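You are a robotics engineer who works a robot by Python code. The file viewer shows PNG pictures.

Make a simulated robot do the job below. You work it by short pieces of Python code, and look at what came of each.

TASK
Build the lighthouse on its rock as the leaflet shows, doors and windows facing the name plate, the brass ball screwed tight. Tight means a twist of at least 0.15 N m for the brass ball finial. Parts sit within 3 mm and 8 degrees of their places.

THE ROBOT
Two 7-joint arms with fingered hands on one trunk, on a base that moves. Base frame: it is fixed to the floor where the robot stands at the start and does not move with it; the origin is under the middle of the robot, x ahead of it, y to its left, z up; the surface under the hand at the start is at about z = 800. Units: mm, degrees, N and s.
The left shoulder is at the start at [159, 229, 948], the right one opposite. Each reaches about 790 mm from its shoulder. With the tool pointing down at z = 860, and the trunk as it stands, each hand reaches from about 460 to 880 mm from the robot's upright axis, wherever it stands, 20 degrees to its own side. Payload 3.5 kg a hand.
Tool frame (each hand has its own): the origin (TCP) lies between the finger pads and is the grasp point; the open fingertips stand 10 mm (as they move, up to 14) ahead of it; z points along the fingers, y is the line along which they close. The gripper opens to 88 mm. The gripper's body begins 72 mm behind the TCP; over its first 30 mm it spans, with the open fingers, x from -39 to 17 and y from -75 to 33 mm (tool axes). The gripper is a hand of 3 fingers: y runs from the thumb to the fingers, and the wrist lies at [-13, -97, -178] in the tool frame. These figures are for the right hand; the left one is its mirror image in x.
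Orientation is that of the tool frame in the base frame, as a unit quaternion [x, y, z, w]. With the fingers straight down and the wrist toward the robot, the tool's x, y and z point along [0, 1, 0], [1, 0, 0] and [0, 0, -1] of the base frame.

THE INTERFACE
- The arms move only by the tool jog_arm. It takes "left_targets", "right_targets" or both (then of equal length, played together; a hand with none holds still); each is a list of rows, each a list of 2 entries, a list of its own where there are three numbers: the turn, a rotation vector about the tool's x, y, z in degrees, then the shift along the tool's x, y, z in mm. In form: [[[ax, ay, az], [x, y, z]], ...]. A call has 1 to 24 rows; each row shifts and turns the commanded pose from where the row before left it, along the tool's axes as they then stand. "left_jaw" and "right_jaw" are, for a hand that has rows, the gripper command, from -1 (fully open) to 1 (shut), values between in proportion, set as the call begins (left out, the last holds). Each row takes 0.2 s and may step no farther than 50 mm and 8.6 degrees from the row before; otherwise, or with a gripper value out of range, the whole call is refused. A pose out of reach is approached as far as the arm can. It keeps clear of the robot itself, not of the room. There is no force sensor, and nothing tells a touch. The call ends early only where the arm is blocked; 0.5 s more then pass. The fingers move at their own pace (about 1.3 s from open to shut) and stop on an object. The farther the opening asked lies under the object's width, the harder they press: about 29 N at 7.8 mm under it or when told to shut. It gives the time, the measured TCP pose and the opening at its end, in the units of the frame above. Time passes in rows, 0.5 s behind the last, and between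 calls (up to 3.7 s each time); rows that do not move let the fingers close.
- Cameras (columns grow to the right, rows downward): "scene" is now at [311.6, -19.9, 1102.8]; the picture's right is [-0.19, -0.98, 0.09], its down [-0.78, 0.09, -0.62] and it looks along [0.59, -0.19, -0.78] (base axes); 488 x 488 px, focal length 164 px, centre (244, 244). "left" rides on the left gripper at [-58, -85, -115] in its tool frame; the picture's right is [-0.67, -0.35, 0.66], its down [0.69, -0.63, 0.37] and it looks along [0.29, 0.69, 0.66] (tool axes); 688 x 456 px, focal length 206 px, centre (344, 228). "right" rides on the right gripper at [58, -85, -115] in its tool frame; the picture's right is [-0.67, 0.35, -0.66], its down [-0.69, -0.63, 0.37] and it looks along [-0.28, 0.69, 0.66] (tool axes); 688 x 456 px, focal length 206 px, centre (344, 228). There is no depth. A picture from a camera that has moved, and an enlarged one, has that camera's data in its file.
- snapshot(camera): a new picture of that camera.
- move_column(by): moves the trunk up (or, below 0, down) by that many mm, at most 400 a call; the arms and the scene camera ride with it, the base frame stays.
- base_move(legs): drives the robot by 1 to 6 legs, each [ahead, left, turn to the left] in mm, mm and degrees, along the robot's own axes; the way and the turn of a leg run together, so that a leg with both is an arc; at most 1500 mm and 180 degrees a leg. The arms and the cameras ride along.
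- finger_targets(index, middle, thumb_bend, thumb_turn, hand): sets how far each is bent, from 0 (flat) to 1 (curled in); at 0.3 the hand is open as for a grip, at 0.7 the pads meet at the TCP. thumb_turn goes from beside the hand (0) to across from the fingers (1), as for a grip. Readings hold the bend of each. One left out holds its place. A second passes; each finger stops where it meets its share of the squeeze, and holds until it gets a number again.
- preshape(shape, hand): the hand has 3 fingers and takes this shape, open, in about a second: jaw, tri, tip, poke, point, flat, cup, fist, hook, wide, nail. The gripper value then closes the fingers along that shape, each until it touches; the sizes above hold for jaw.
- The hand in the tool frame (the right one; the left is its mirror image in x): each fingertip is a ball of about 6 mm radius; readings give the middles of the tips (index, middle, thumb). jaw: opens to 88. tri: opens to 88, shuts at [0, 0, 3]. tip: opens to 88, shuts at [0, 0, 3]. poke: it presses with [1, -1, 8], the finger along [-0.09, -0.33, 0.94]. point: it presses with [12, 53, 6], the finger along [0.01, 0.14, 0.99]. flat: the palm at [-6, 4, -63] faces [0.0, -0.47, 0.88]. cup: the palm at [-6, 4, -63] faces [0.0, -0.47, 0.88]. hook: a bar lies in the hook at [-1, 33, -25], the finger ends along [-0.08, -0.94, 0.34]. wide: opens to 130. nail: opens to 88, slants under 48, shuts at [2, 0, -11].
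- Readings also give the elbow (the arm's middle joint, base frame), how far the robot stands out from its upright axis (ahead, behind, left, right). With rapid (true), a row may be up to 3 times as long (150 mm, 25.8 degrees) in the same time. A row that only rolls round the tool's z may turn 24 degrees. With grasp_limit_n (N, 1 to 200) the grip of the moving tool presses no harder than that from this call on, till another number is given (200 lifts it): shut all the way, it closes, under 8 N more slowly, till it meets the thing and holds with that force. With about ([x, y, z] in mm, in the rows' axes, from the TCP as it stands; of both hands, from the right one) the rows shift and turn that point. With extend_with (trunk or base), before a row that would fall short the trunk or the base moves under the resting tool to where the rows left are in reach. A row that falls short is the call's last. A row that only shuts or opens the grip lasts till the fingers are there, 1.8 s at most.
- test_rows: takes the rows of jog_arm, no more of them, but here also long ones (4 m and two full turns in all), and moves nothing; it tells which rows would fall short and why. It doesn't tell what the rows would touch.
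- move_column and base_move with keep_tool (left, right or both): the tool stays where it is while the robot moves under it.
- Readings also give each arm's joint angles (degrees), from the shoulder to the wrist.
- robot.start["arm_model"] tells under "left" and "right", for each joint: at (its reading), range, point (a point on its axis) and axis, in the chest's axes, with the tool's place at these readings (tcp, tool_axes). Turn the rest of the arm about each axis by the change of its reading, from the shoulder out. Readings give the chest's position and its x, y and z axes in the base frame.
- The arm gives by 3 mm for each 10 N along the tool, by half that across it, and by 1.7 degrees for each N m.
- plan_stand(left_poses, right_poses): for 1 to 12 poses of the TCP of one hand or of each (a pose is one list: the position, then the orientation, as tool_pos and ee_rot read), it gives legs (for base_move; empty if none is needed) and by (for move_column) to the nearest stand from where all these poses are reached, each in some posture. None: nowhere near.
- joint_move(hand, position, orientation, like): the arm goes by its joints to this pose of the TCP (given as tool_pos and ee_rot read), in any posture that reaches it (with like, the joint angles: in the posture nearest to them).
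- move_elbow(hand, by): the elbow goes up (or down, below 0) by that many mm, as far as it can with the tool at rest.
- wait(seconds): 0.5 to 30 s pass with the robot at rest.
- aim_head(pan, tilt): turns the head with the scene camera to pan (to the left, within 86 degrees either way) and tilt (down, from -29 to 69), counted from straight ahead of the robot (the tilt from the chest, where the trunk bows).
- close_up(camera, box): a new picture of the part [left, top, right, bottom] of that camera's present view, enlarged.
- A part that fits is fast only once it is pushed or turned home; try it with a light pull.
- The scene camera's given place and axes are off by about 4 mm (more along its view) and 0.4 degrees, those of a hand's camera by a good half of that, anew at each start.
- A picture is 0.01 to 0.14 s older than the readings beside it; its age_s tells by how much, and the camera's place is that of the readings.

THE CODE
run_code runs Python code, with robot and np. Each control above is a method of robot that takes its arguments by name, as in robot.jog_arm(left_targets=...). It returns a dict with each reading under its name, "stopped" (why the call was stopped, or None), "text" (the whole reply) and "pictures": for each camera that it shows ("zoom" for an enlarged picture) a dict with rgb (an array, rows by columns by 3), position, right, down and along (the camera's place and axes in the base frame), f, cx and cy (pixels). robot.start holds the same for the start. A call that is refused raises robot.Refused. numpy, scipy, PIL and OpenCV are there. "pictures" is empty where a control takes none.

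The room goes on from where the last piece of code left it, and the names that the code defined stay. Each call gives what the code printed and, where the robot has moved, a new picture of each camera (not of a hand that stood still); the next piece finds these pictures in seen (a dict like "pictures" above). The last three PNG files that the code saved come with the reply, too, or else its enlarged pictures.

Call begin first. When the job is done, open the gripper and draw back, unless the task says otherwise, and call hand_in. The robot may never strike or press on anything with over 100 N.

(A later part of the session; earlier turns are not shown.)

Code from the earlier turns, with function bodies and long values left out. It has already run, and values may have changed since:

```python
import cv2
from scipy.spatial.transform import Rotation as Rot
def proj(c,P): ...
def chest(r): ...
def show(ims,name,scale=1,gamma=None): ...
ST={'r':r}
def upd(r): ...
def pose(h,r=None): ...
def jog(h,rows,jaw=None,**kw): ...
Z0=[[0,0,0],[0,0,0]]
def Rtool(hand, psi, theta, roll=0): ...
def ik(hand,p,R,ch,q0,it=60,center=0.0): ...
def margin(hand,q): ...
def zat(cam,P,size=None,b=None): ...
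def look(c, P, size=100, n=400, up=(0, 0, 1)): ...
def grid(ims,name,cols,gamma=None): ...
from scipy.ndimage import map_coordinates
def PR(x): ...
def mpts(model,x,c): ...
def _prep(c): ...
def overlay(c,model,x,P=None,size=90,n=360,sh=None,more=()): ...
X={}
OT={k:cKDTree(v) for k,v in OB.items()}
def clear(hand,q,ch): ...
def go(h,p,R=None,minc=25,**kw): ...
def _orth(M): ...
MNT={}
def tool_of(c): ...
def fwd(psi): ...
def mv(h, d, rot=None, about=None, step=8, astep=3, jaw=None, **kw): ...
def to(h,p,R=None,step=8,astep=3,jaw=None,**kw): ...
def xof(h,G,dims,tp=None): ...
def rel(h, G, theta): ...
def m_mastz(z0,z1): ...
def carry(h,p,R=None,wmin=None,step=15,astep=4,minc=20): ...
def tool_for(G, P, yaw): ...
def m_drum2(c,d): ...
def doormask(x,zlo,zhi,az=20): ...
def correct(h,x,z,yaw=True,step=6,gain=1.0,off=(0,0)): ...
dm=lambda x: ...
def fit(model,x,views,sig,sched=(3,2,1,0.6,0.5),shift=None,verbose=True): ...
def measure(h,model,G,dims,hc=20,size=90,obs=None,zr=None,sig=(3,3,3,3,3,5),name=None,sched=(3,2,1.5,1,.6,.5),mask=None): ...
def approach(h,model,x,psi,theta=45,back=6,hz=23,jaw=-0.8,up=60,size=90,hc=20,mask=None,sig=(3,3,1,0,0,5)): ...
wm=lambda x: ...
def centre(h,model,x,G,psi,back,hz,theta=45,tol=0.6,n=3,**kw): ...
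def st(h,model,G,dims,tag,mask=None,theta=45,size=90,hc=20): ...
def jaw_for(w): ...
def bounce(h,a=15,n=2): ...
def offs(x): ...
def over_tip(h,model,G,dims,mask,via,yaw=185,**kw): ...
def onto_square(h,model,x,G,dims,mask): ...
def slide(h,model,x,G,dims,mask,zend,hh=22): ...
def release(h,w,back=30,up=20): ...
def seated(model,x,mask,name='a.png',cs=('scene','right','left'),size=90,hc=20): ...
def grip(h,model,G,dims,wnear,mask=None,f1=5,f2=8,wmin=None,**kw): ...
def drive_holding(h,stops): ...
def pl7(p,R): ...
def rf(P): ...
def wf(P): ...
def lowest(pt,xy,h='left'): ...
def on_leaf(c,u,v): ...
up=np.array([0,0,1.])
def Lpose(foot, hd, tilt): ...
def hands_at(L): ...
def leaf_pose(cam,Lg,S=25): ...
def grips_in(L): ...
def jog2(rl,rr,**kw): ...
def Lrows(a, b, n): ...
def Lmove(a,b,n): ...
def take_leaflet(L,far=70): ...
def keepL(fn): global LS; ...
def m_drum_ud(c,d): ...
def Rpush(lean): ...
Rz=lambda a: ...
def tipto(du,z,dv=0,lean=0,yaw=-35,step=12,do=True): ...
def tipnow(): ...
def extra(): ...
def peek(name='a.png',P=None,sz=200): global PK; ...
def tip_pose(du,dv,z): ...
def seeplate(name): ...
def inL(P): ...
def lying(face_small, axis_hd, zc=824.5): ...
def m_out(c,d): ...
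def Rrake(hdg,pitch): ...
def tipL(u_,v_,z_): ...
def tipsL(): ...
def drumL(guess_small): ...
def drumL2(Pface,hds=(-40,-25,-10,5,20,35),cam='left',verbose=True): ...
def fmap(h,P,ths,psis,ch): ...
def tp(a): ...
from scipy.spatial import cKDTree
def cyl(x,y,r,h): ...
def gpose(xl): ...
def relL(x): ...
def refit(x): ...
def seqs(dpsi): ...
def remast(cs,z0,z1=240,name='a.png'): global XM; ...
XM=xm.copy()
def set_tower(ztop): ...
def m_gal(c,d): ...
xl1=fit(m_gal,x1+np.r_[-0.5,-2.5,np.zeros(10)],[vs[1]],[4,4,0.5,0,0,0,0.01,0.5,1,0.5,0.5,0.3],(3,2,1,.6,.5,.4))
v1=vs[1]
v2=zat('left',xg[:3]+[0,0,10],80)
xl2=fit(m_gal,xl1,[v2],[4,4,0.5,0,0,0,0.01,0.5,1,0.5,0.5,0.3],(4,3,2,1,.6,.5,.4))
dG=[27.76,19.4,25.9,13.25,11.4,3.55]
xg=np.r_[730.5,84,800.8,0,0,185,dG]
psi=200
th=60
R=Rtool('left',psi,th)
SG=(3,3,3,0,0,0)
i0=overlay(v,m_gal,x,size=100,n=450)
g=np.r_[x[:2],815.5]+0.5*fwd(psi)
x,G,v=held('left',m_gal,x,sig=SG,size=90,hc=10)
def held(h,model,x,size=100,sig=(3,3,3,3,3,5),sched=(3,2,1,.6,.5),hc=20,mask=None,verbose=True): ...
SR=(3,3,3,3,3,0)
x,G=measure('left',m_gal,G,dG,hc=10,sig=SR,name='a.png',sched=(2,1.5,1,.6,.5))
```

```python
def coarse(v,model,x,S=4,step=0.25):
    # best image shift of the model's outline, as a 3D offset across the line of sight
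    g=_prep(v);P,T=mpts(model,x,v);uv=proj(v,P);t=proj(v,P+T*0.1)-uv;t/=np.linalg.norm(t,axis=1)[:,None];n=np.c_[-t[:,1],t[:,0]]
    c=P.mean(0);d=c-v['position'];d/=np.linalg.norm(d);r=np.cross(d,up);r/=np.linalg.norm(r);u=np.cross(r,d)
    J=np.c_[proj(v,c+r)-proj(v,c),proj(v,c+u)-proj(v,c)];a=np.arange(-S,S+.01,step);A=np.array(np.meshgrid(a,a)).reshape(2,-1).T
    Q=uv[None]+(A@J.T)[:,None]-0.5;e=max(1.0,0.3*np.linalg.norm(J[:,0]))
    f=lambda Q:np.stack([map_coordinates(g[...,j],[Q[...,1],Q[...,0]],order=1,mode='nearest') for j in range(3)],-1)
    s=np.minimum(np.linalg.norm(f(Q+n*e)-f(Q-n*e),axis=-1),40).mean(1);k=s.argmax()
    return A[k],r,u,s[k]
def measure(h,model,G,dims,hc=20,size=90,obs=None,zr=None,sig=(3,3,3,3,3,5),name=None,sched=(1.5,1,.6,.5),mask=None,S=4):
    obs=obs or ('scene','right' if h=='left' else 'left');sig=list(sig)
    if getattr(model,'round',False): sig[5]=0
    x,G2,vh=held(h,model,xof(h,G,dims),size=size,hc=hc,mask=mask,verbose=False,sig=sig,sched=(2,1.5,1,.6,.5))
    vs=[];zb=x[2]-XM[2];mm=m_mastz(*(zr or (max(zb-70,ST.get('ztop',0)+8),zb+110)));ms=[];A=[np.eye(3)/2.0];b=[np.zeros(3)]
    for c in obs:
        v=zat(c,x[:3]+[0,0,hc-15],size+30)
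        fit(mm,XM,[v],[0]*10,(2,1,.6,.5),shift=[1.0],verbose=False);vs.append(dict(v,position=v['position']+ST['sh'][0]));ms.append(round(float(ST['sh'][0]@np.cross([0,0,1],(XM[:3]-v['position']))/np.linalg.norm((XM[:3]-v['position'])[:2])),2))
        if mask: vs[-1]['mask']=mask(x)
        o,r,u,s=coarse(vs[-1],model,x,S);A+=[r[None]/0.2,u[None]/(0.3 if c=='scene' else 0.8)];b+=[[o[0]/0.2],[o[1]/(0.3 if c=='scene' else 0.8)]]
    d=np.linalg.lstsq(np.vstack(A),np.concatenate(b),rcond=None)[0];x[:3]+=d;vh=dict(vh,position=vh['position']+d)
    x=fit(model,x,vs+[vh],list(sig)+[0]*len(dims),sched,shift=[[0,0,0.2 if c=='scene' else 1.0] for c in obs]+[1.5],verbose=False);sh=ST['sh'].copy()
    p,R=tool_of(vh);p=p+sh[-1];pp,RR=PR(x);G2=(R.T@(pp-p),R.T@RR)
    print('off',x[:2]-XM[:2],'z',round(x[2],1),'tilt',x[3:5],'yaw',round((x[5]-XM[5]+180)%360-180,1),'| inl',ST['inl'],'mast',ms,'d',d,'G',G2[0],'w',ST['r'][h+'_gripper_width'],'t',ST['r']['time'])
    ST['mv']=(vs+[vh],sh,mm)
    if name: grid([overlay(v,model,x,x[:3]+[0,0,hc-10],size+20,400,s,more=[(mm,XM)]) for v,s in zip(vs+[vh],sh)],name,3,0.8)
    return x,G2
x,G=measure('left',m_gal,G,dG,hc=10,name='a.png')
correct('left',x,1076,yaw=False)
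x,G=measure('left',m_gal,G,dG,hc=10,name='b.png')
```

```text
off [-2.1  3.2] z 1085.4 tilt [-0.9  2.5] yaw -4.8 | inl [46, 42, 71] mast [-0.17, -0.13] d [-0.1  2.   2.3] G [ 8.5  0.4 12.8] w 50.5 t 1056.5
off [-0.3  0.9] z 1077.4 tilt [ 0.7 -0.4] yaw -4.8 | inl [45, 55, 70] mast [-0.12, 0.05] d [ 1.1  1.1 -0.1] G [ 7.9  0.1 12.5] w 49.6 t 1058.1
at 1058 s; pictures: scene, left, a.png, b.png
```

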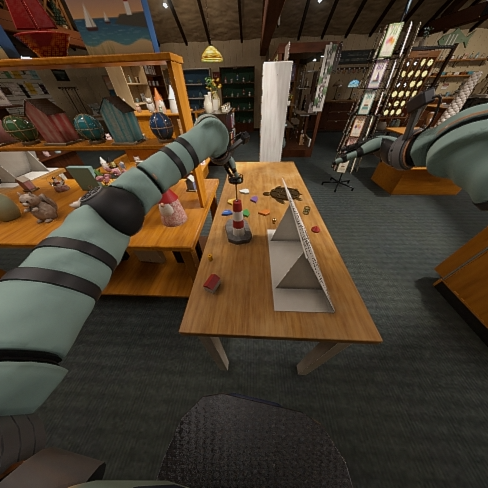

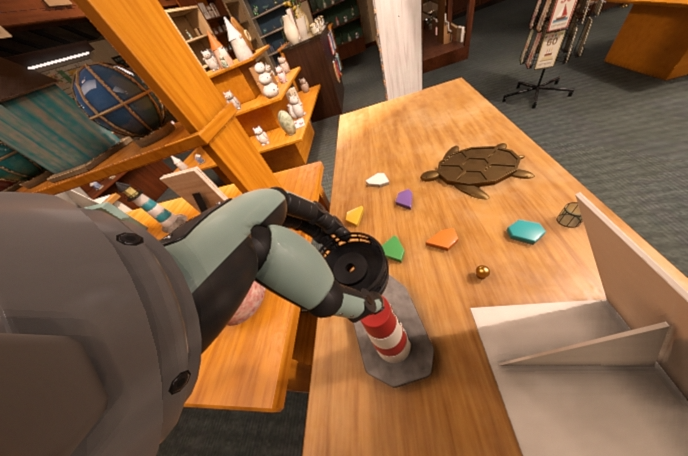

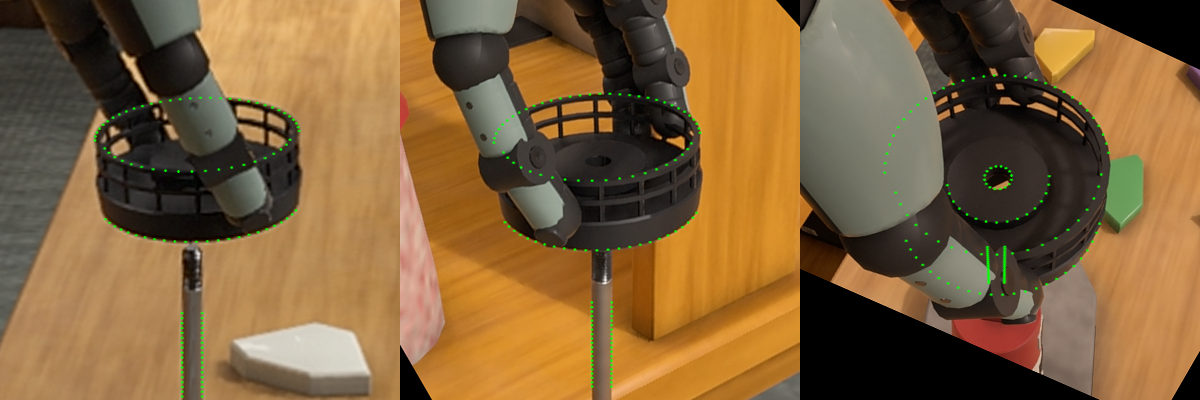

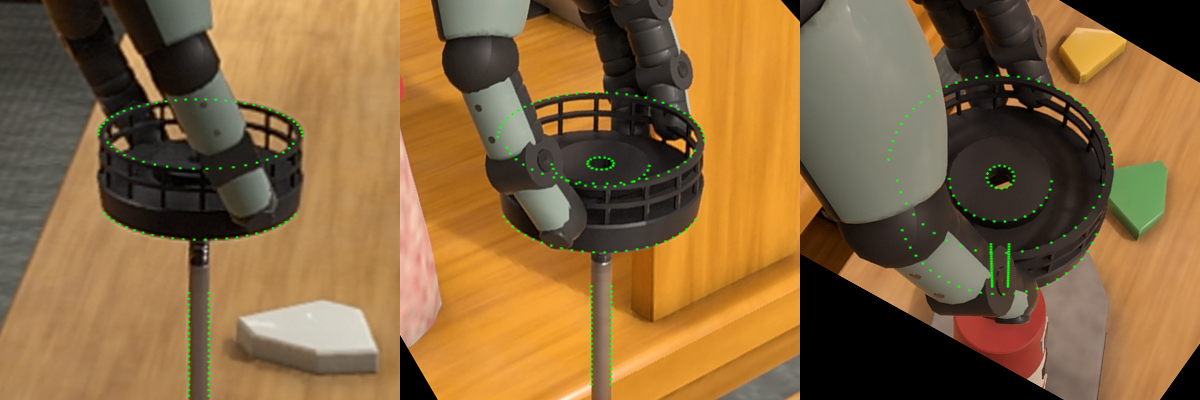

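```python
correct('left',x,1067.5,yaw=False,step=3,gain=0.8);x,G=measure('left',m_gal,G,dG,hc=10)
for i in range(2):
    if offs(x)[0]<0.7: break
    correct('left',x,1067-i,yaw=False,step=3,gain=0.8);x,G=measure('left',m_gal,G,dG,hc=10)
correct('left',x,1057,yaw=False,step=2,gain=0.5);x,G=measure('left',m_gal,G,dG,hc=10,name='a.png')
```

```text
off [ 2.3 -0.2] z 1067.8 tilt [ 0.4 -1.5] yaw -4.8 | inl [47, 59, 73] mast [0.05, 0.2] d [1.6 1.2 1.8] G [ 8.7 -0.2 12.3] w 49.9 t 1059.3
off [0.9 0.9] z 1067.1 tilt [ 0.3 -0.3] yaw -4.9 | inl [44, 58, 66] mast [-0.2, 0.06] d [-0.4  1.9  0.8] G [ 8.6 -0.4 12.1] w 49.9 t 1059.8
off [-0.2 -0.2] z 1066.0 tilt [-0.3  0. ] yaw -4.9 | inl [46, 51, 76] mast [-0.23, 0.07] d [1.8 1.3 0.9] G [ 8.7 -0.3 12.2] w 49.9 t 1060.4
off [-0.6 -0.3] z 1057.4 tilt [-0.4 -0.3] yaw -4.9 | inl [43, 56, 71] mast [-0.14, 0.03] d [1.8 0.9 1. ] G [ 8.9 -0.4 12.1] w 50.1 t 1061.6
at 1062 s; pictures: scene, left, a.png
```

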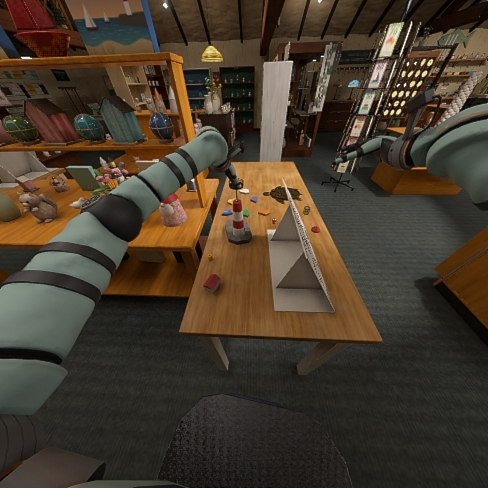

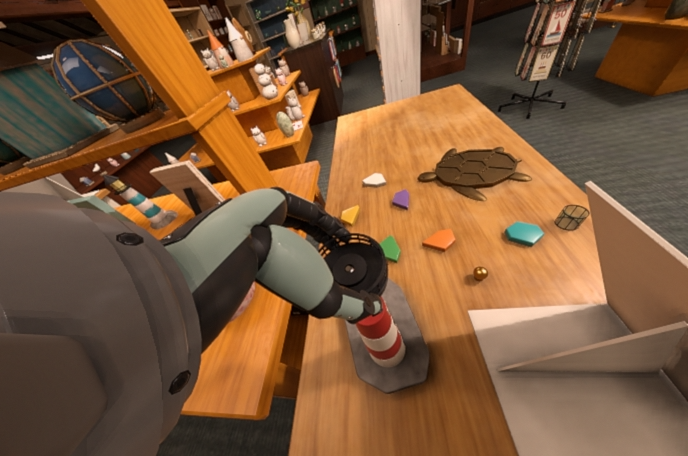

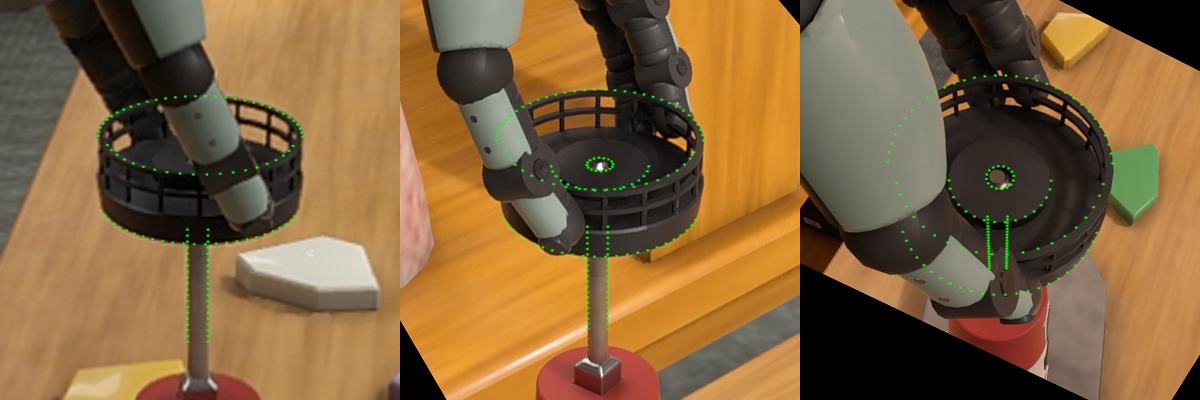

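```python
def down(h,model,x,G,dims,zs,gain=0.6,**kw):
    G0=G
    for z in zs:
        correct(h,x,z,yaw=False,step=4,gain=gain);x,G=measure(h,model,G,dims,**kw)
        if x[2]>z+3 or np.abs(G[0]-G0[0]).max()>2.5: raise RuntimeError('not sliding')
    return x,G
x,G=down('left',m_gal,x,G,dG,[1045,1025,1005,997],hc=10,name='a.png',zr=(175,232))
```

```text
off [-0.1  0.6] z 1044.1 tilt [ 0.2 -0.3] yaw -4.8 | inl [41, 58, 67] mast [-0.04, 0.1] d [0.8 1.3 0.1] G [ 8.9 -0.3 12.2] w 50.1 t 1062.8
off [ 1.3 -0.7] z 1025.0 tilt [0.4 0. ] yaw -4.8 | inl [40, 74, 68] mast [0.79, 0.33] d [2.1 1.4 1.2] G [ 8.6 -0.6 11.9] w 50.1 t 1064.1
off [-0.4  0.6] z 1005.8 tilt [0.4 0.1] yaw -4.8 | inl [36, 60, 64] mast [-0.59, 0.19] d [-1.8  3.2  2.7] G [ 8.7 -0.8 11.8] w 50.1 t 1065.5
off [ 0.9 -1.2] z 1001.7 tilt [ 0.3 -1.1] yaw -4.9 | inl [21, 73, 30] mast [0.2, 0.58] d [ 0.7 -0.1  2.9] G [ 9.6 -0.1 12.7] w 49.3 t 1066.6
Traceback (most recent call last):
  File "code144", line 7, in <module>
    x,G=down('left',m_gal,x,G,dG,[1045,1025,1005,997],hc=10,name='a.png',zr=(175,232))
        ~~~~^^^^^^^^^^^^^^^^^^^^^^^^^^^^^^^^^^^^^^^^^^^^^^^^^^^^^^^^^^^^^^^^^^^^^^^^^^
  File "code144", line 5, in down
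    if x[2]>z+3 or np.abs(G[0]-G0[0]).max()>2.5: raise RuntimeError('not sliding')
                                                 ^^^^^^^^^^^^^^^^^^^^^^^^^^^^^^^^^
RuntimeError: not sliding
at 1067 s; pictures: scene, left, a.png
```

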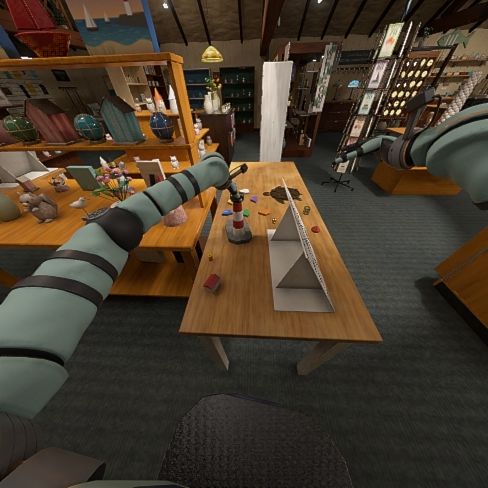

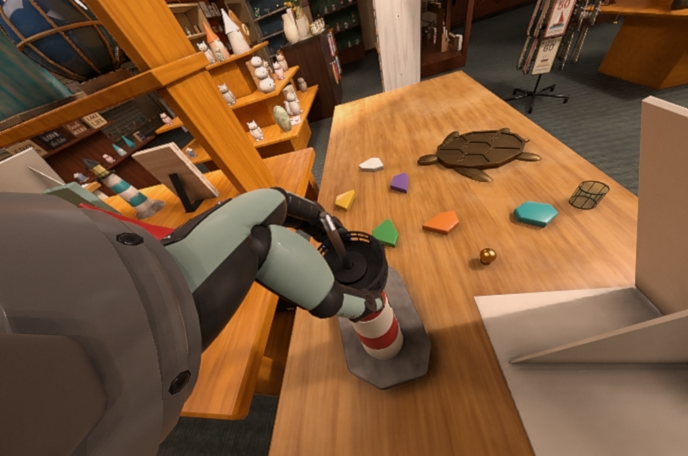

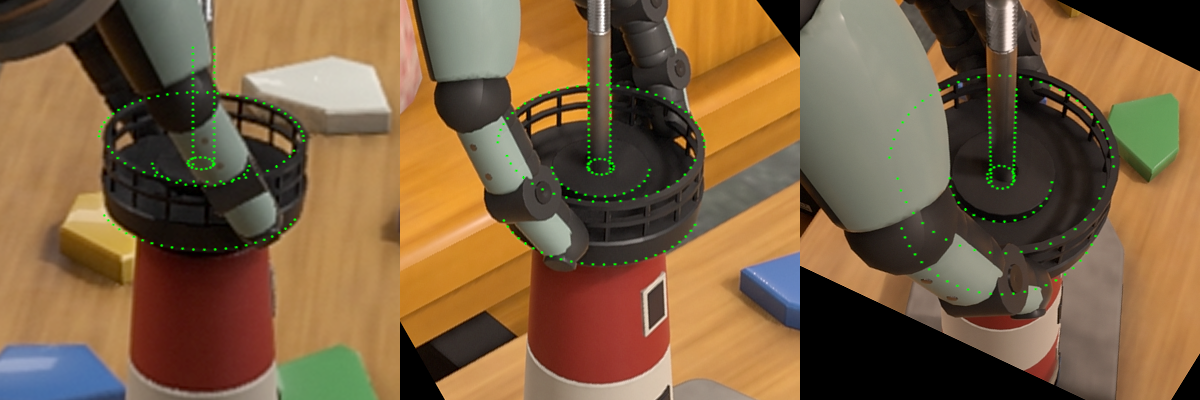

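```python
mv('left',[0,0,4],step=2)
x,G=measure('left',m_gal,G,dG,hc=10,name='b.png',zr=(185,232))
# earlier picture, laid onto the table plane (north up = +y, right = +x)
def plane(v,c,z,S=12,n=480):
    a=np.linspace(-S,S,n);P=np.stack(np.broadcast_arrays(c[0]+a[None,:],c[1]-a[:,None],z),-1).reshape(-1,3);uv=(proj(v,P)-0.5).reshape(n,n,2).astype(np.float32)
    return cv2.remap(cv2.GaussianBlur(v['rgb'],(0,0),1.2),uv[...,0],uv[...,1],cv2.INTER_CUBIC)
ims=[]
for v,xx in ((v2,xl2),(v1,xl1)):
    im=plane(v,xx[:2],xx[2]);im=np.clip(im.astype(float)*4,0,255).astype(np.uint8).copy()
    cv2.circle(im,(240,240),3,(0,255,0),-1);cv2.circle(im,(240,240),int(7.5*20),(0,255,0),1);cv2.circle(im,(240,240),int(5.3*20),(0,255,255),1);ims.append(im)
show(ims,'a.png',1.3)
```

```text
off [0.9 1. ] z 1001.8 tilt [ 2.  -2.2] yaw -4.9 | inl [24, 52, 42] mast [0.15, 0.31] d [0.4 2.9 2.7] G [ 9.7  0.2 12.2] w 51.1 t 1067.2
at 1067 s; pictures: scene, b.png, a.png
```

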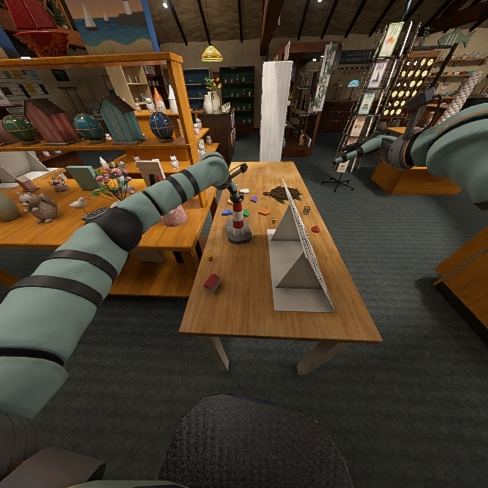

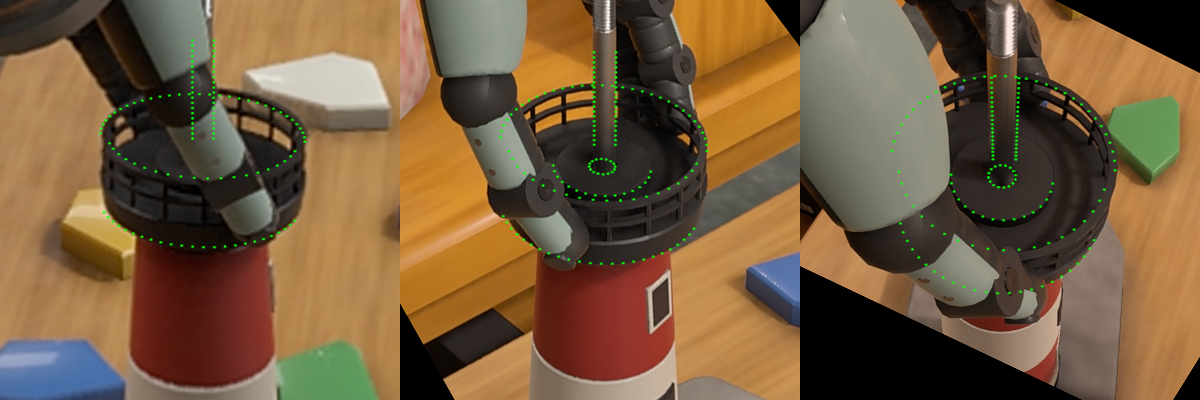

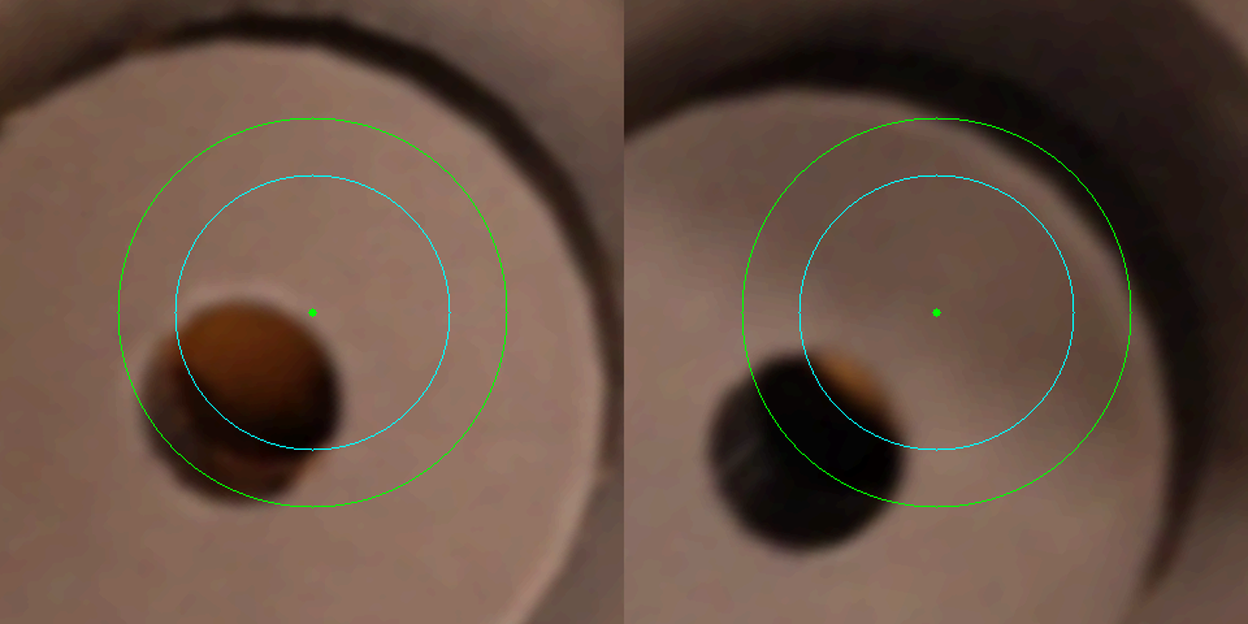

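```python
jog('left',[Z0],jaw=-0.8)
mv('left',[0,0,30],step=6);mv('left',np.r_[-fwd(195)[:2]*70,45],step=15)
upd(robot.wait(seconds=0.5))
vs=[zat(c,[XM[0],XM[1],1005],100) for c in ('scene','right','left')]
xg=np.r_[XM[:2],1000,0,0,0,dG]
for v in vs: print(coarse(v,m_gal,xg,7))
show([look(v,[XM[0],XM[1],1005],90,450) for v in vs],'a.png',1,0.6)
```

```text
(array([-0.2,  1.8]), array([-1.,  0.,  0.]), array([-0. , -0.5,  0.9]), np.float32(26.037073))
(array([1. , 1.5]), array([-0.8, -0.7,  0. ]), array([ 0.4, -0.5,  0.8]), np.float32(31.014957))
(array([-1.,  2.]), array([-0.9,  0.4,  0. ]), array([-0.4, -0.8,  0.5]), np.float32(29.481215))
at 1072 s; pictures: scene, left, a.png
```

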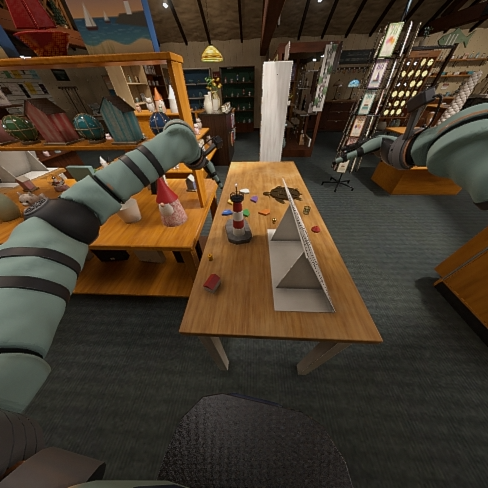

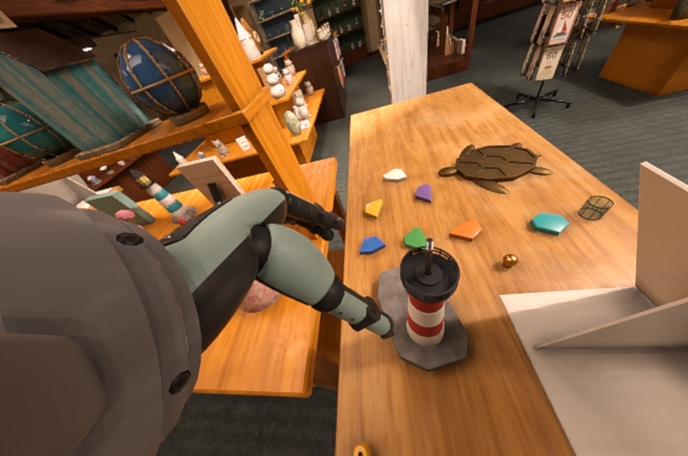

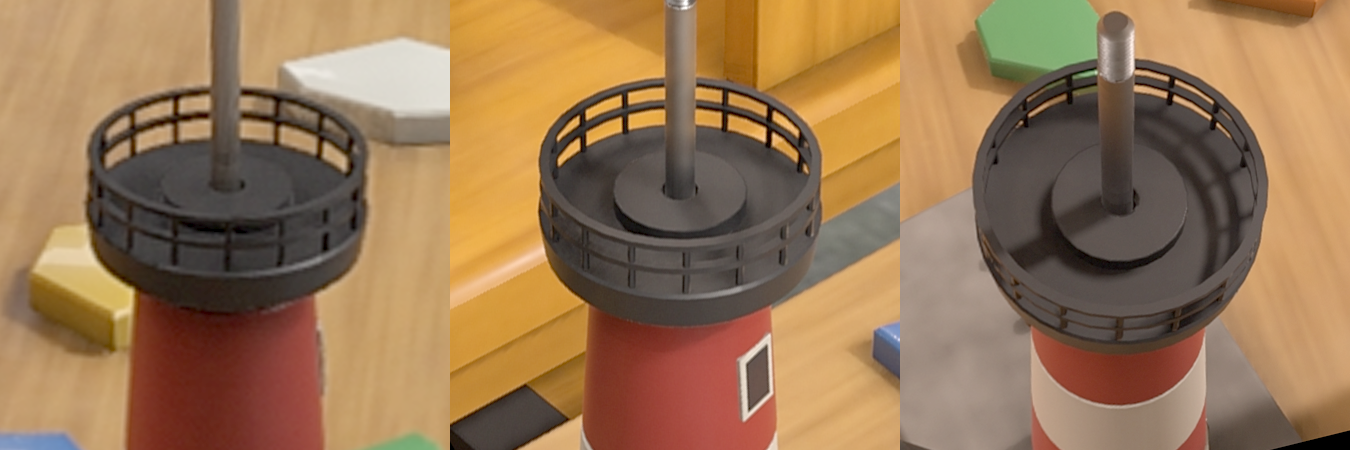

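```python
def tower_obs(ztop=994,extra=()):
    pts=[[XM[0],XM[1],z] for z in range(827,1076,6)]+[[XM[0]+(29-(z-827)*0.068)*np.cos(a),XM[1]+(29-(z-827)*0.068)*np.sin(a),z] for z in np.arange(827,ztop+1,8) for a in np.radians(range(0,360,30))]
    for r_,z in extra: pts+=[[XM[0]+r_*np.cos(a),XM[1]+r_*np.sin(a),z] for a in np.radians(range(0,360,20))]
    OT['mast']=cKDTree(np.array(pts))
tower_obs(994,[(28,1002),(28,1021)])
def handpts(h,p,R):
    sx=1 if h=='right' else -1
    return np.array([[*(p+R@np.array([sx*a,b,c])),r] for a,b,c,r in [(5,49,2,9),(-9,50,3,9),(0,-50,1,9),(5,52,-30,11),(-14,52,-30,11),(-3,-45,-30,12),(-5,30,-68,20),(-8,-35,-65,22)]])
def hclear(h,p,R):
    S=handpts(h,np.asarray(p,float),R);d={k:(t.query(S[:,:3])[0]-S[:,3]).min() for k,t in OT.items()};k=min(d,key=d.get);return round(d[k]),k
def find_view(h,target,cams,psis,ths,rolls,top=6,cosmin=0.72):
    t,M=MNT[h];ch=chest(ST['r']);out=[]
    for c in cams:
      for ps in psis:
        for th in ths:
          for ro in rolls:
            R=Rtool(h,ps,th,ro);p=np.array(c,float)-R@t;d=(R@M).T@(np.array(target)-c)
            if d[2]<=0 or abs(d[0]/d[2])>1.3 or abs(d[1]/d[2])>0.85: continue
            hc_=hclear(h,p,R)
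            if hc_[0]<25: continue
            q,ok=ik(h,p,R,ch,ST['r'][h+'_joint angles'],it=30,center=20)
            if not ok: continue
            cl=clear(h,q,ch)
            out.append((min(cl[0],hc_[0],margin(h,q)*2),c,ps,th,ro,p.round().tolist(),np.round(d[:2]/d[2],2).tolist(),q.astype(int).tolist(),cl))
    out.sort(key=lambda a:-a[0])
    for a in out[:top]: print(a)
    return out
o=find_view('left',[XM[0],XM[1],1002],[(730,70,930),(700,80,930)],range(90,200,20),(0,20,40),(-90,-60,-30,0,30))
```

```text
at 1072 s; pictures: none, as the robot has not moved
```

```python
print(MNT['left'],list(OT))
o=find_view('left',[XM[0],XM[1],1002],[(760,110,950),(700,120,950),(820,60,960)],range(130,260,15),(-10,0,15,30),(-60,-30,0,30,60,90))
```

```text
(array([ -58.9,  -87.3, -114.1]), array([[-0.7,  0.7,  0.3],
       [-0.4, -0.6,  0.7],
       [ 0.7,  0.4,  0.7]])) ['leaflet', 'table', 'shelftable', 'gnome', 'upright', 'cottage', 'lens', 'roof', 'glass', 'ball', 'mast']
(92, (820, 60, 960), 250, 30, 90, [827.0, -94.0, 979.0], [0.64, -0.61], [48, 43, -27, 73, -37, -19, 99], (92, 'lens'))
(82, (820, 60, 960), 235, 30, 60, [828.0, -94.0, 943.0], [0.92, -0.58], [44, 35, -16, 69, -27, -14, 100], (82, 'shelftable'))
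(65, (820, 60, 960), 235, 15, 90, [792.0, -83.0, 1015.0], [0.61, -0.13], [47, 19, 10, 63, -61, 26, 67], (74, 'table'))
(60, (820, 60, 960), 220, 30, 60, [787.0, -91.0, 943.0], [0.52, -0.39], [51, 38, -26, 59, -4, 4, 77], (81, 'shelftable'))
(np.float64(57.45114601484977), (820, 60, 960), 250, 15, 90, [830.0, -85.0, 1015.0], [0.89, -0.4], [47, 42, -27, 72, -80, -28, 143], (89, 'lens'))
(54, (820, 60, 960), 220, 15, 60, [787.0, -91.0, 975.0], [0.63, -0.1], [49, 24, 0, 54, -32, 22, 77], (61, 'shelftable'))
at 1072 s; pictures: none, as the robot has not moved
```

```python
def go2(h,p,R=None,minh=20,**kw):
    p0,R0=pose(h);R=R0 if R is None else R;rv=Rot.from_matrix(R0.T@R).as_rotvec()
    w=min(hclear(h,p0+(np.asarray(p,float)-p0)*t,R0@Rot.from_rotvec(rv*t).as_matrix()) for t in np.linspace(0.1,1,10))
    if w[0]<minh: raise RuntimeError(f'hand too near {w}')
    return go(h,p,R,**kw)
go2('left',[825,-60,1040],Rtool('left',215,40,30),step=20)
go2('left',[815,-100,935],Rtool('left',235,30,60),step=20)
upd(robot.wait(seconds=0.5))
v=zat('left',[XM[0],XM[1],1000],90);print(v['position'])
show([look(v,[XM[0],XM[1],1000],80,700)],'a.png',1,0.5)
```

```text
left at [ 823.6  -61.3 1039.8] err [-1.4 -1.3 -0.2] rot err [ 0.  -0.2  0.1] w 80.2 q [64.9, 65.5, -46.7, 87.1, 41.4, -39.5, 106.5] elbow [1116.4, 318.6, 1090.1]
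   clearance (144, 'mast')
left at [ 816.  -100.1  937.6] err [ 1.  -0.1  2.6] rot err [ 0.2 -0.1 -0.2] w 80.2 q [46.9, 35.9, -21.2, 67.2, -36.7, -16.3, 113.7] elbow [1035.7, 342.0, 949.6]
   clearance (81, 'shelftable')
[807.7  55.3 953.3]
at 1077 s; pictures: scene, left, a.png
```

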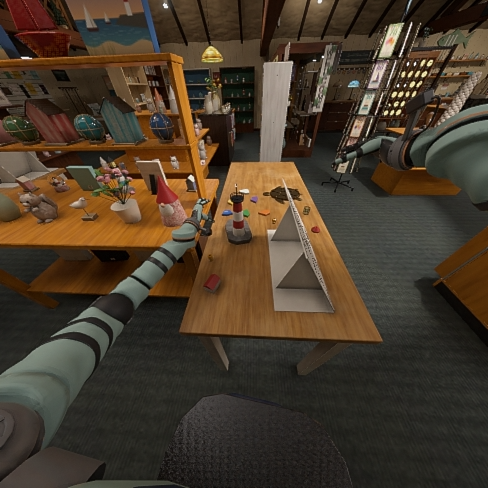

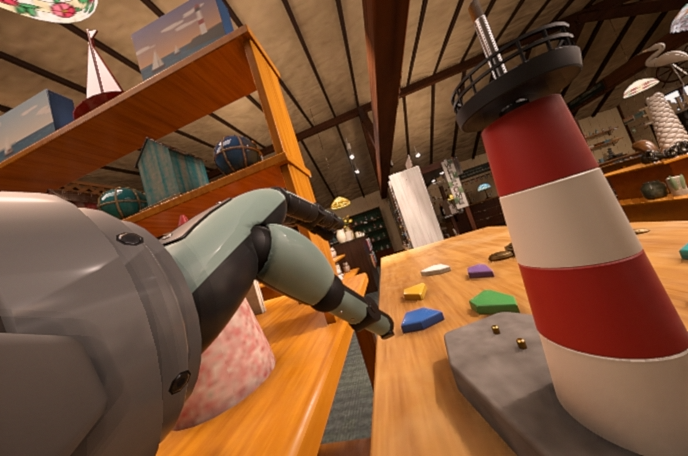

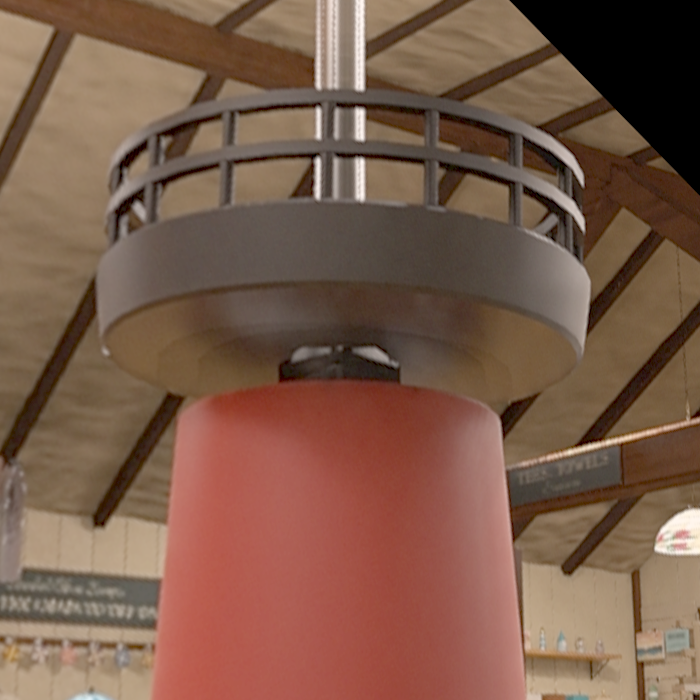

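```python
vsu=[zat('left',[XM[0],XM[1],1001],30) for i in range(4)]
ims=np.mean([look(dict(v_,position=vsu[0]['position'],right=vsu[0]['right'],down=vsu[0]['down'],along=vsu[0]['along']),[XM[0],XM[1],1001],30,800)['rgb'].astype(float) for v_ in vsu if v_['cx']==vsu[0]['cx'] and v_['cy']==vsu[0]['cy']],0)
show([np.clip(ims*5,0,255).astype(np.uint8)],'a.png',1,0.7)
```

```text
at 1077 s; pictures: a.png
```

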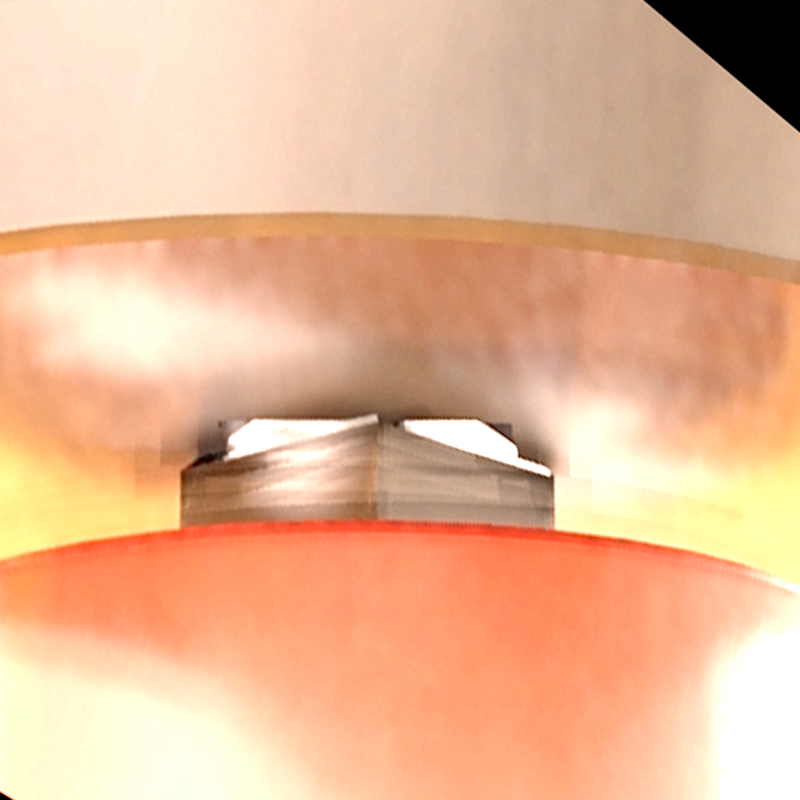

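```python
go2('left',[825,-60,1040],Rtool('left',215,40,30),step=20)
psi=208;th=60;R=Rtool('left',psi,th)
go2('left',np.r_[XM[:2],1092]-fwd(psi)*70,R,step=20,jaw=-0.9)
vs=[zat(c,[XM[0],XM[1],1010],90) for c in ('scene','right','left')]
xg=fit(m_gal,np.r_[XM[:2],1001.7,0,0,0,dG],vs,[2,2,2,2,2,0]+[0]*6,(2,1.5,1,.6,.5),shift=1.0)
g=xg[:3]+[0,0,14.5]+0.5*fwd(psi)
to('left',g+[0,0,28],R,step=12);to('left',g,R,step=6)
x,G,v=held('left',m_gal,xg,sig=(3,3,3,1,1,0),size=90,hc=10);print('rel',rel('left',G,th))
x,G=centre('left',m_gal,x,G,psi,0.8,14,theta=th,size=90,hc=10,n=2)
show([overlay(zat('left',x[:3]+[0,0,10],90),m_gal,x,size=100,n=450),look(zat('scene',g,150),g,150,450)],'a.png',1,0.6)
```

```text
left at [ 824.8  -59.5 1037.1] err [-0.2  0.5 -2.9] rot err [-0.2  0.3  0.1] w 80.2 q [64.2, 65.8, -46.7, 87.8, 39.9, -38.9, 108.0] elbow [1117.3, 316.9, 1087.9]
   clearance (144, 'mast')
left at [ 755.9  -31.1 1093.6] err [-0.2 -0.7  1.6] rot err [ 0.3  0.1 -0. ] w 81.4 q [90.7, 52.5, -54.1, 75.8, 80.1, -92.6, 122.8] elbow [1019.2, 277.9, 1159.8]
   clearance (124, 'mast')
[694.61, -65.09, 1001.55, -0.89, -0.83, 0.0, 27.76, 19.4, 25.9, 13.25, 11.4, 3.55] sd [0.14, 0.56, 0.31, 0.12, 0.13] inl [50, 87, 94] of 108 rms 0.09
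left at [ 693.7  -67.6 1042.7] err [-0.5 -2.3 -1.3] [-0.2 -0.4 -0.1] w 81.4 q [91.8, 38.1, -57.1, 57.0, 70.2, -82.3, 117.0] (41, 'mast')
left at [ 695.2  -63.2 1014.8] err [ 1.1  2.1 -1.2] [-0.2  0.2  0.5] w 81.4 q [88.8, 38.3, -57.6, 59.2, 67.6, -80.6, 119.4] (31, 'mast')
[693.18, -65.49, 1000.2, -1.07, -1.11, 0.0, 27.76, 19.4, 25.9, 13.25, 11.4, 3.55] sd [0.09, 0.21, 0.25, 0.33, 0.3] inl [67] of 108 rms 0.09
rel [ 1.8  1.8 13.9]
rel [ 0.1  0.7 15.2]
rel [-0.9  0.7 14.1]
at 1087 s; pictures: scene, left, a.png
```

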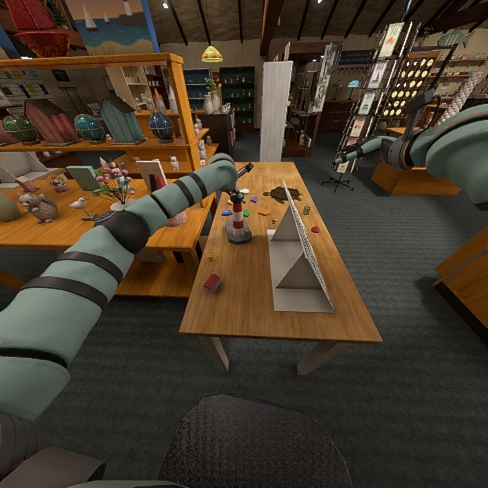

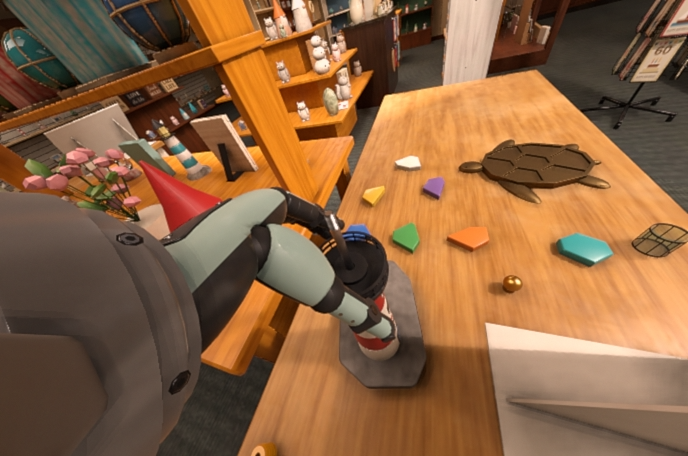

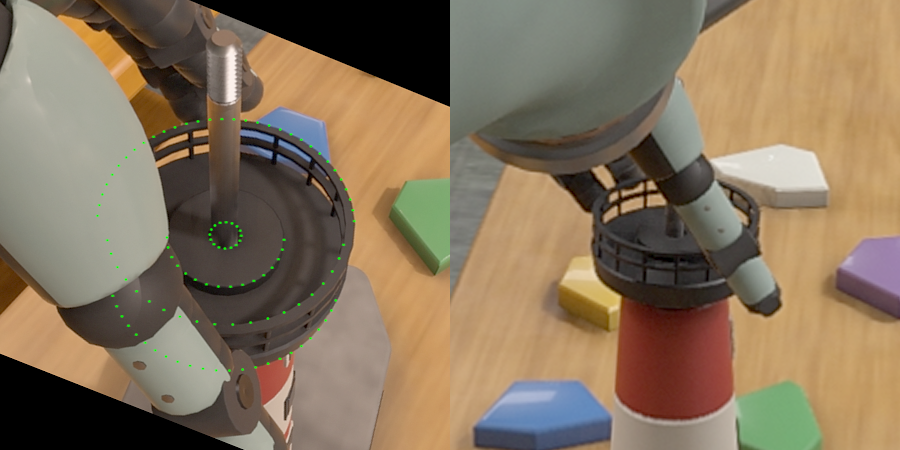

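```python
def posts(v,x):
    p,R=PR(np.r_[x[:5],0]);c=R.T@(v['position']-p);a0=np.degrees(np.arctan2(c[1],c[0]))+180;A=a0+np.arange(-45,45,0.25);g=v['rgb'].astype(float).sum(2);I=0
    for z in (9.5,10.5,15.5,16.5):
        uv=proj(v,np.c_[26.8*np.cos(np.radians(A)),26.8*np.sin(np.radians(A)),np.full(len(A),z)]@R.T+p)-0.5;I=I+np.log(map_coordinates(g,[uv[:,1],uv[:,0]],order=1)+20)
    from scipy.ndimage import gaussian_filter1d as gf
    D=gf(I,12)-gf(I,3);F=np.clip(D,0,None).reshape(4,90).sum(0);k=F.argmax();return round((A[k]-5+11.25)%22.5-11.25,1),round(F.max()/ (np.median(F)+0.1),1)
print('posts before',[posts(v,xg) for v in vs])
h='left'
jog(h,[Z0],jaw=jaw_for(66),grasp_limit_n=5);jog(h,[Z0],jaw=1,grasp_limit_n=5);jog(h,[Z0]*2)
x,G=measure('left',m_gal,G,dG,hc=10,zr=(190,232));print([posts(v,x) for v in ST['mv'][0]])
mv(h,[0,0,1.5],rot=[0,0,-39],about=[XM[0],XM[1]-0.7,1010],step=3,astep=3)
x,G=measure('left',m_gal,G,dG,hc=10,zr=(190,232),name='a.png');print([posts(v,x) for v in ST['mv'][0]])
```

```text
posts before [(np.float64(-7.3), np.float64(20.7)), (np.float64(-6.3), np.float64(128.9)), (np.float64(-7.2), np.float64(47.9))]
off [ 0.5 -0.9] z 1002.0 tilt [ 0.4 -0.8] yaw 175.0 | inl [33, 75, 60] mast [0.87, 0.26] d [2.  0.4 0.1] G [ 7.5  0.5 11.3] w 60.2 t 1089.6
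[(np.float64(-6.2), np.float64(4.7)), (np.float64(-6.7), np.float64(12.9)), (np.float64(-4.6), np.float64(16.8))]
off [-0.8 -0.4] z 1003.7 tilt [-1.1  0.3] yaw 135.6 | inl [31, 88, 65] mast [-0.17, 0.2] d [0.4 2.5 1.8] G [ 8.2  0.1 11.8] w 61.4 t 1092.6
[(np.float64(-1.2), np.float64(8.7)), (np.float64(-0.9), np.float64(55.7)), (np.float64(-3.3), np.float64(37.0))]
at 1093 s; pictures: scene, left, a.png
```

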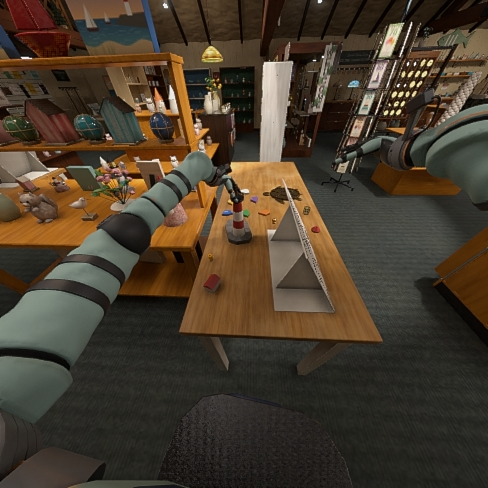

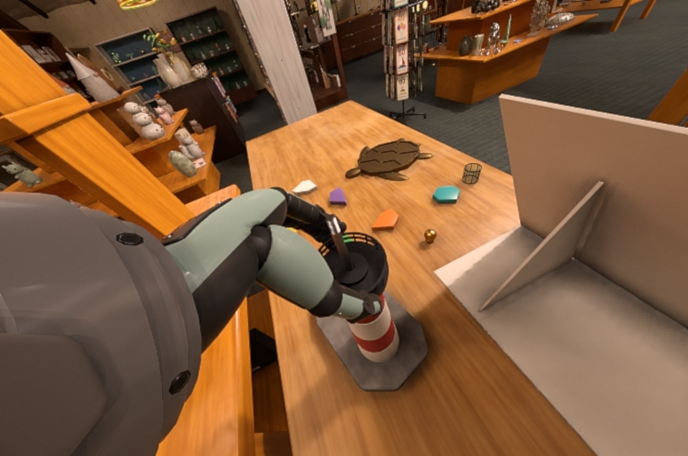

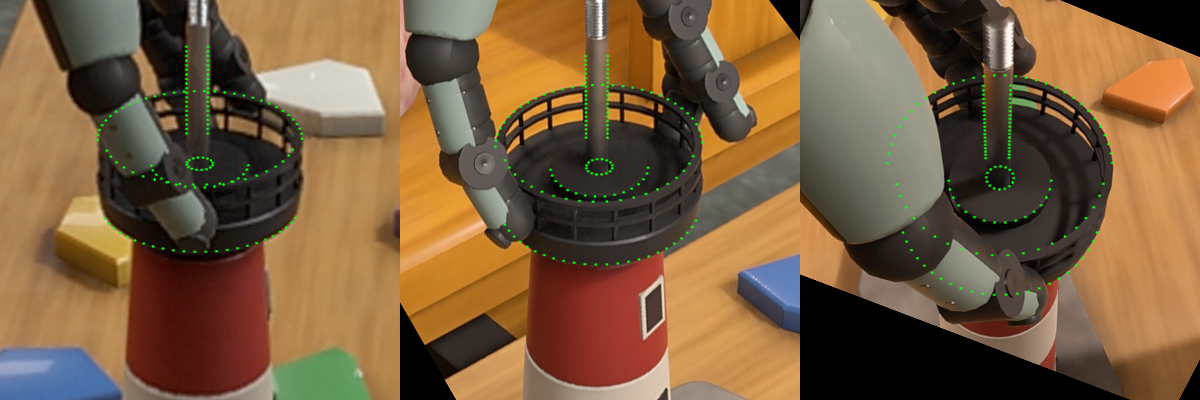

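```python
mv(h,[0.4,0,-5],step=1.5)
x,G=measure('left',m_gal,G,dG,hc=10,zr=(190,232));print([posts(v,x) for v in ST['mv'][0]],ST['r']['left_fingertips'])
if x[2]<1000.3:
    mv(h,[0,0,994-x[2]],step=1.5)
    x,G=measure('left',m_gal,G,dG,hc=10,zr=(190,232),name='a.png');print([posts(v,x) for v in ST['mv'][0]])
else: x,G=measure('left',m_gal,G,dG,hc=10,zr=(190,232),name='a.png')
```

```text
off [-0.6  0.2] z 1000.1 tilt [-1.2 -1.4] yaw 135.7 | inl [46, 32, 60] mast [-0.3, 1.32] d [-0.8  2.1  1.6] G [ 8.1  0.  11.3] w 61.4 t 1093.6
[(np.float64(-1.7), np.float64(9.3)), (np.float64(-1.4), np.float64(53.2)), (np.float64(-3.3), np.float64(32.2))] [[-5.2, 42.6, 5.1], [8.8, 31.8, 3.1], [0.3, -31.7, 1.8]]
off [-0.1 -2.1] z 994.7 tilt [-0.8  0. ] yaw 135.6 | inl [39, 40, 72] mast [0.19, 1.26] d [1.6 1.1 0.9] G [ 7.4  0.6 11.5] w 61.2 t 1094.9
[(np.float64(-0.9), np.float64(9.6)), (np.float64(1.3), np.float64(58.2)), (np.float64(-2.4), np.float64(14.4))]
at 1095 s; pictures: scene, left, a.png
```

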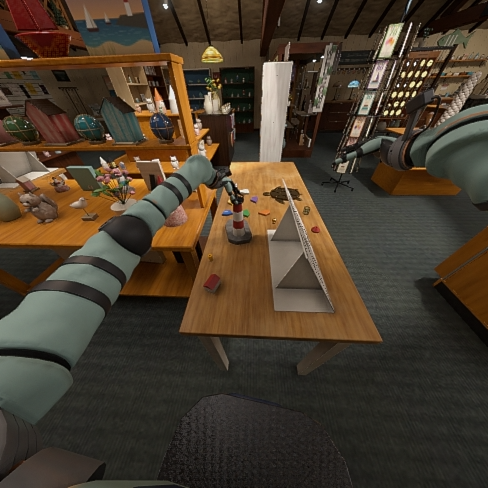

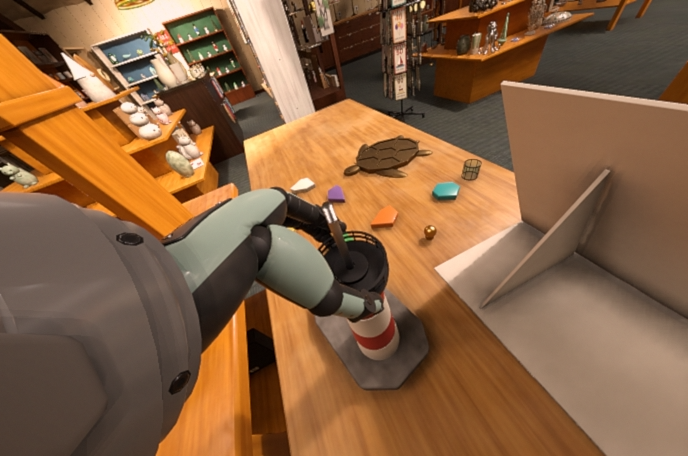

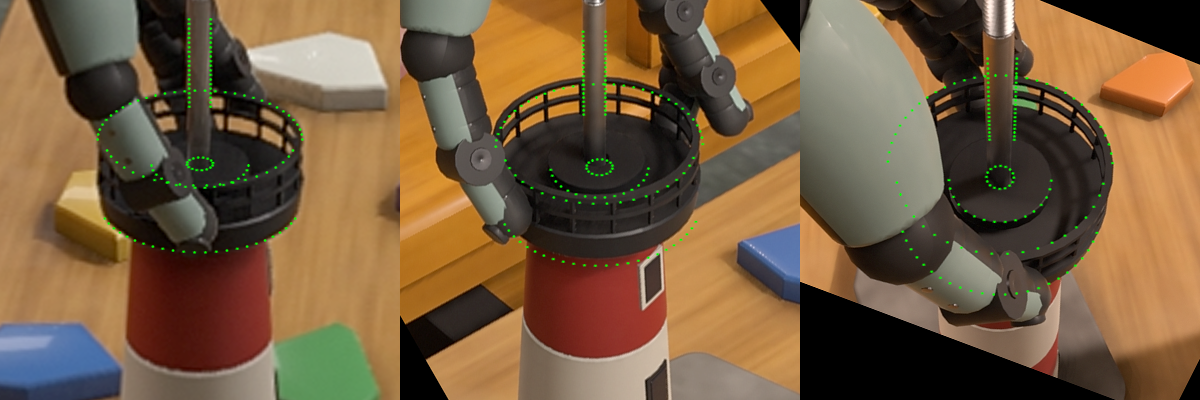

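```python
jog('left',[Z0],jaw=-0.9)
mv('left',[0,0,25],step=6);mv('left',np.r_[-fwd(170)[:2]*70,50],step=15)
upd(robot.wait(seconds=0.5))
vs=[zat(c,[XM[0],XM[1],1005],100) for c in ('scene','right','left')]
xg=fit(m_gal,np.r_[XM[:2],995,0,0,0,dG],vs,[2,2,2,2,2,0]+[0]*6,(2.5,1.5,1,.6,.5),shift=1.0);X['gal_seated']=xg
show([overlay(v,m_gal,xg,[XM[0],XM[1],1000],100,450,s) for v,s in zip(vs,ST['sh'])],'a.png',1,0.6)
tower_obs(994,[(28,995),(28,1014)])
go2('left',[840,20,930],Rtool('left',180,50),step=20);upd(robot.wait(seconds=0.5))
vs=[zat(c,[824,69,816],60) for c in ('scene','left')]
show([look(v,[824,69,816],60,500) for v in vs],'b.png',1,0.8)
```

```text
[693.97, -64.64, 995.03, -0.19, -0.02, 0.0, 27.76, 19.4, 25.9, 13.25, 11.4, 3.55] sd [0.14, 0.61, 0.34, 0.13, 0.16] inl [53, 35, 89] of 108 rms 0.10
left at [840.9  20.8 933.1] err [0.9 0.8 3.1] rot err [ 0.2 -0.2 -0.1] w 81.3 q [51.8, 66.9, -39.0, 89.9, 83.5, -46.9, 72.9] elbow [1144.8, 346.1, 1058.7]
   clearance (135, 'shelftable')
at 1104 s; pictures: scene, left, a.png, b.png
```

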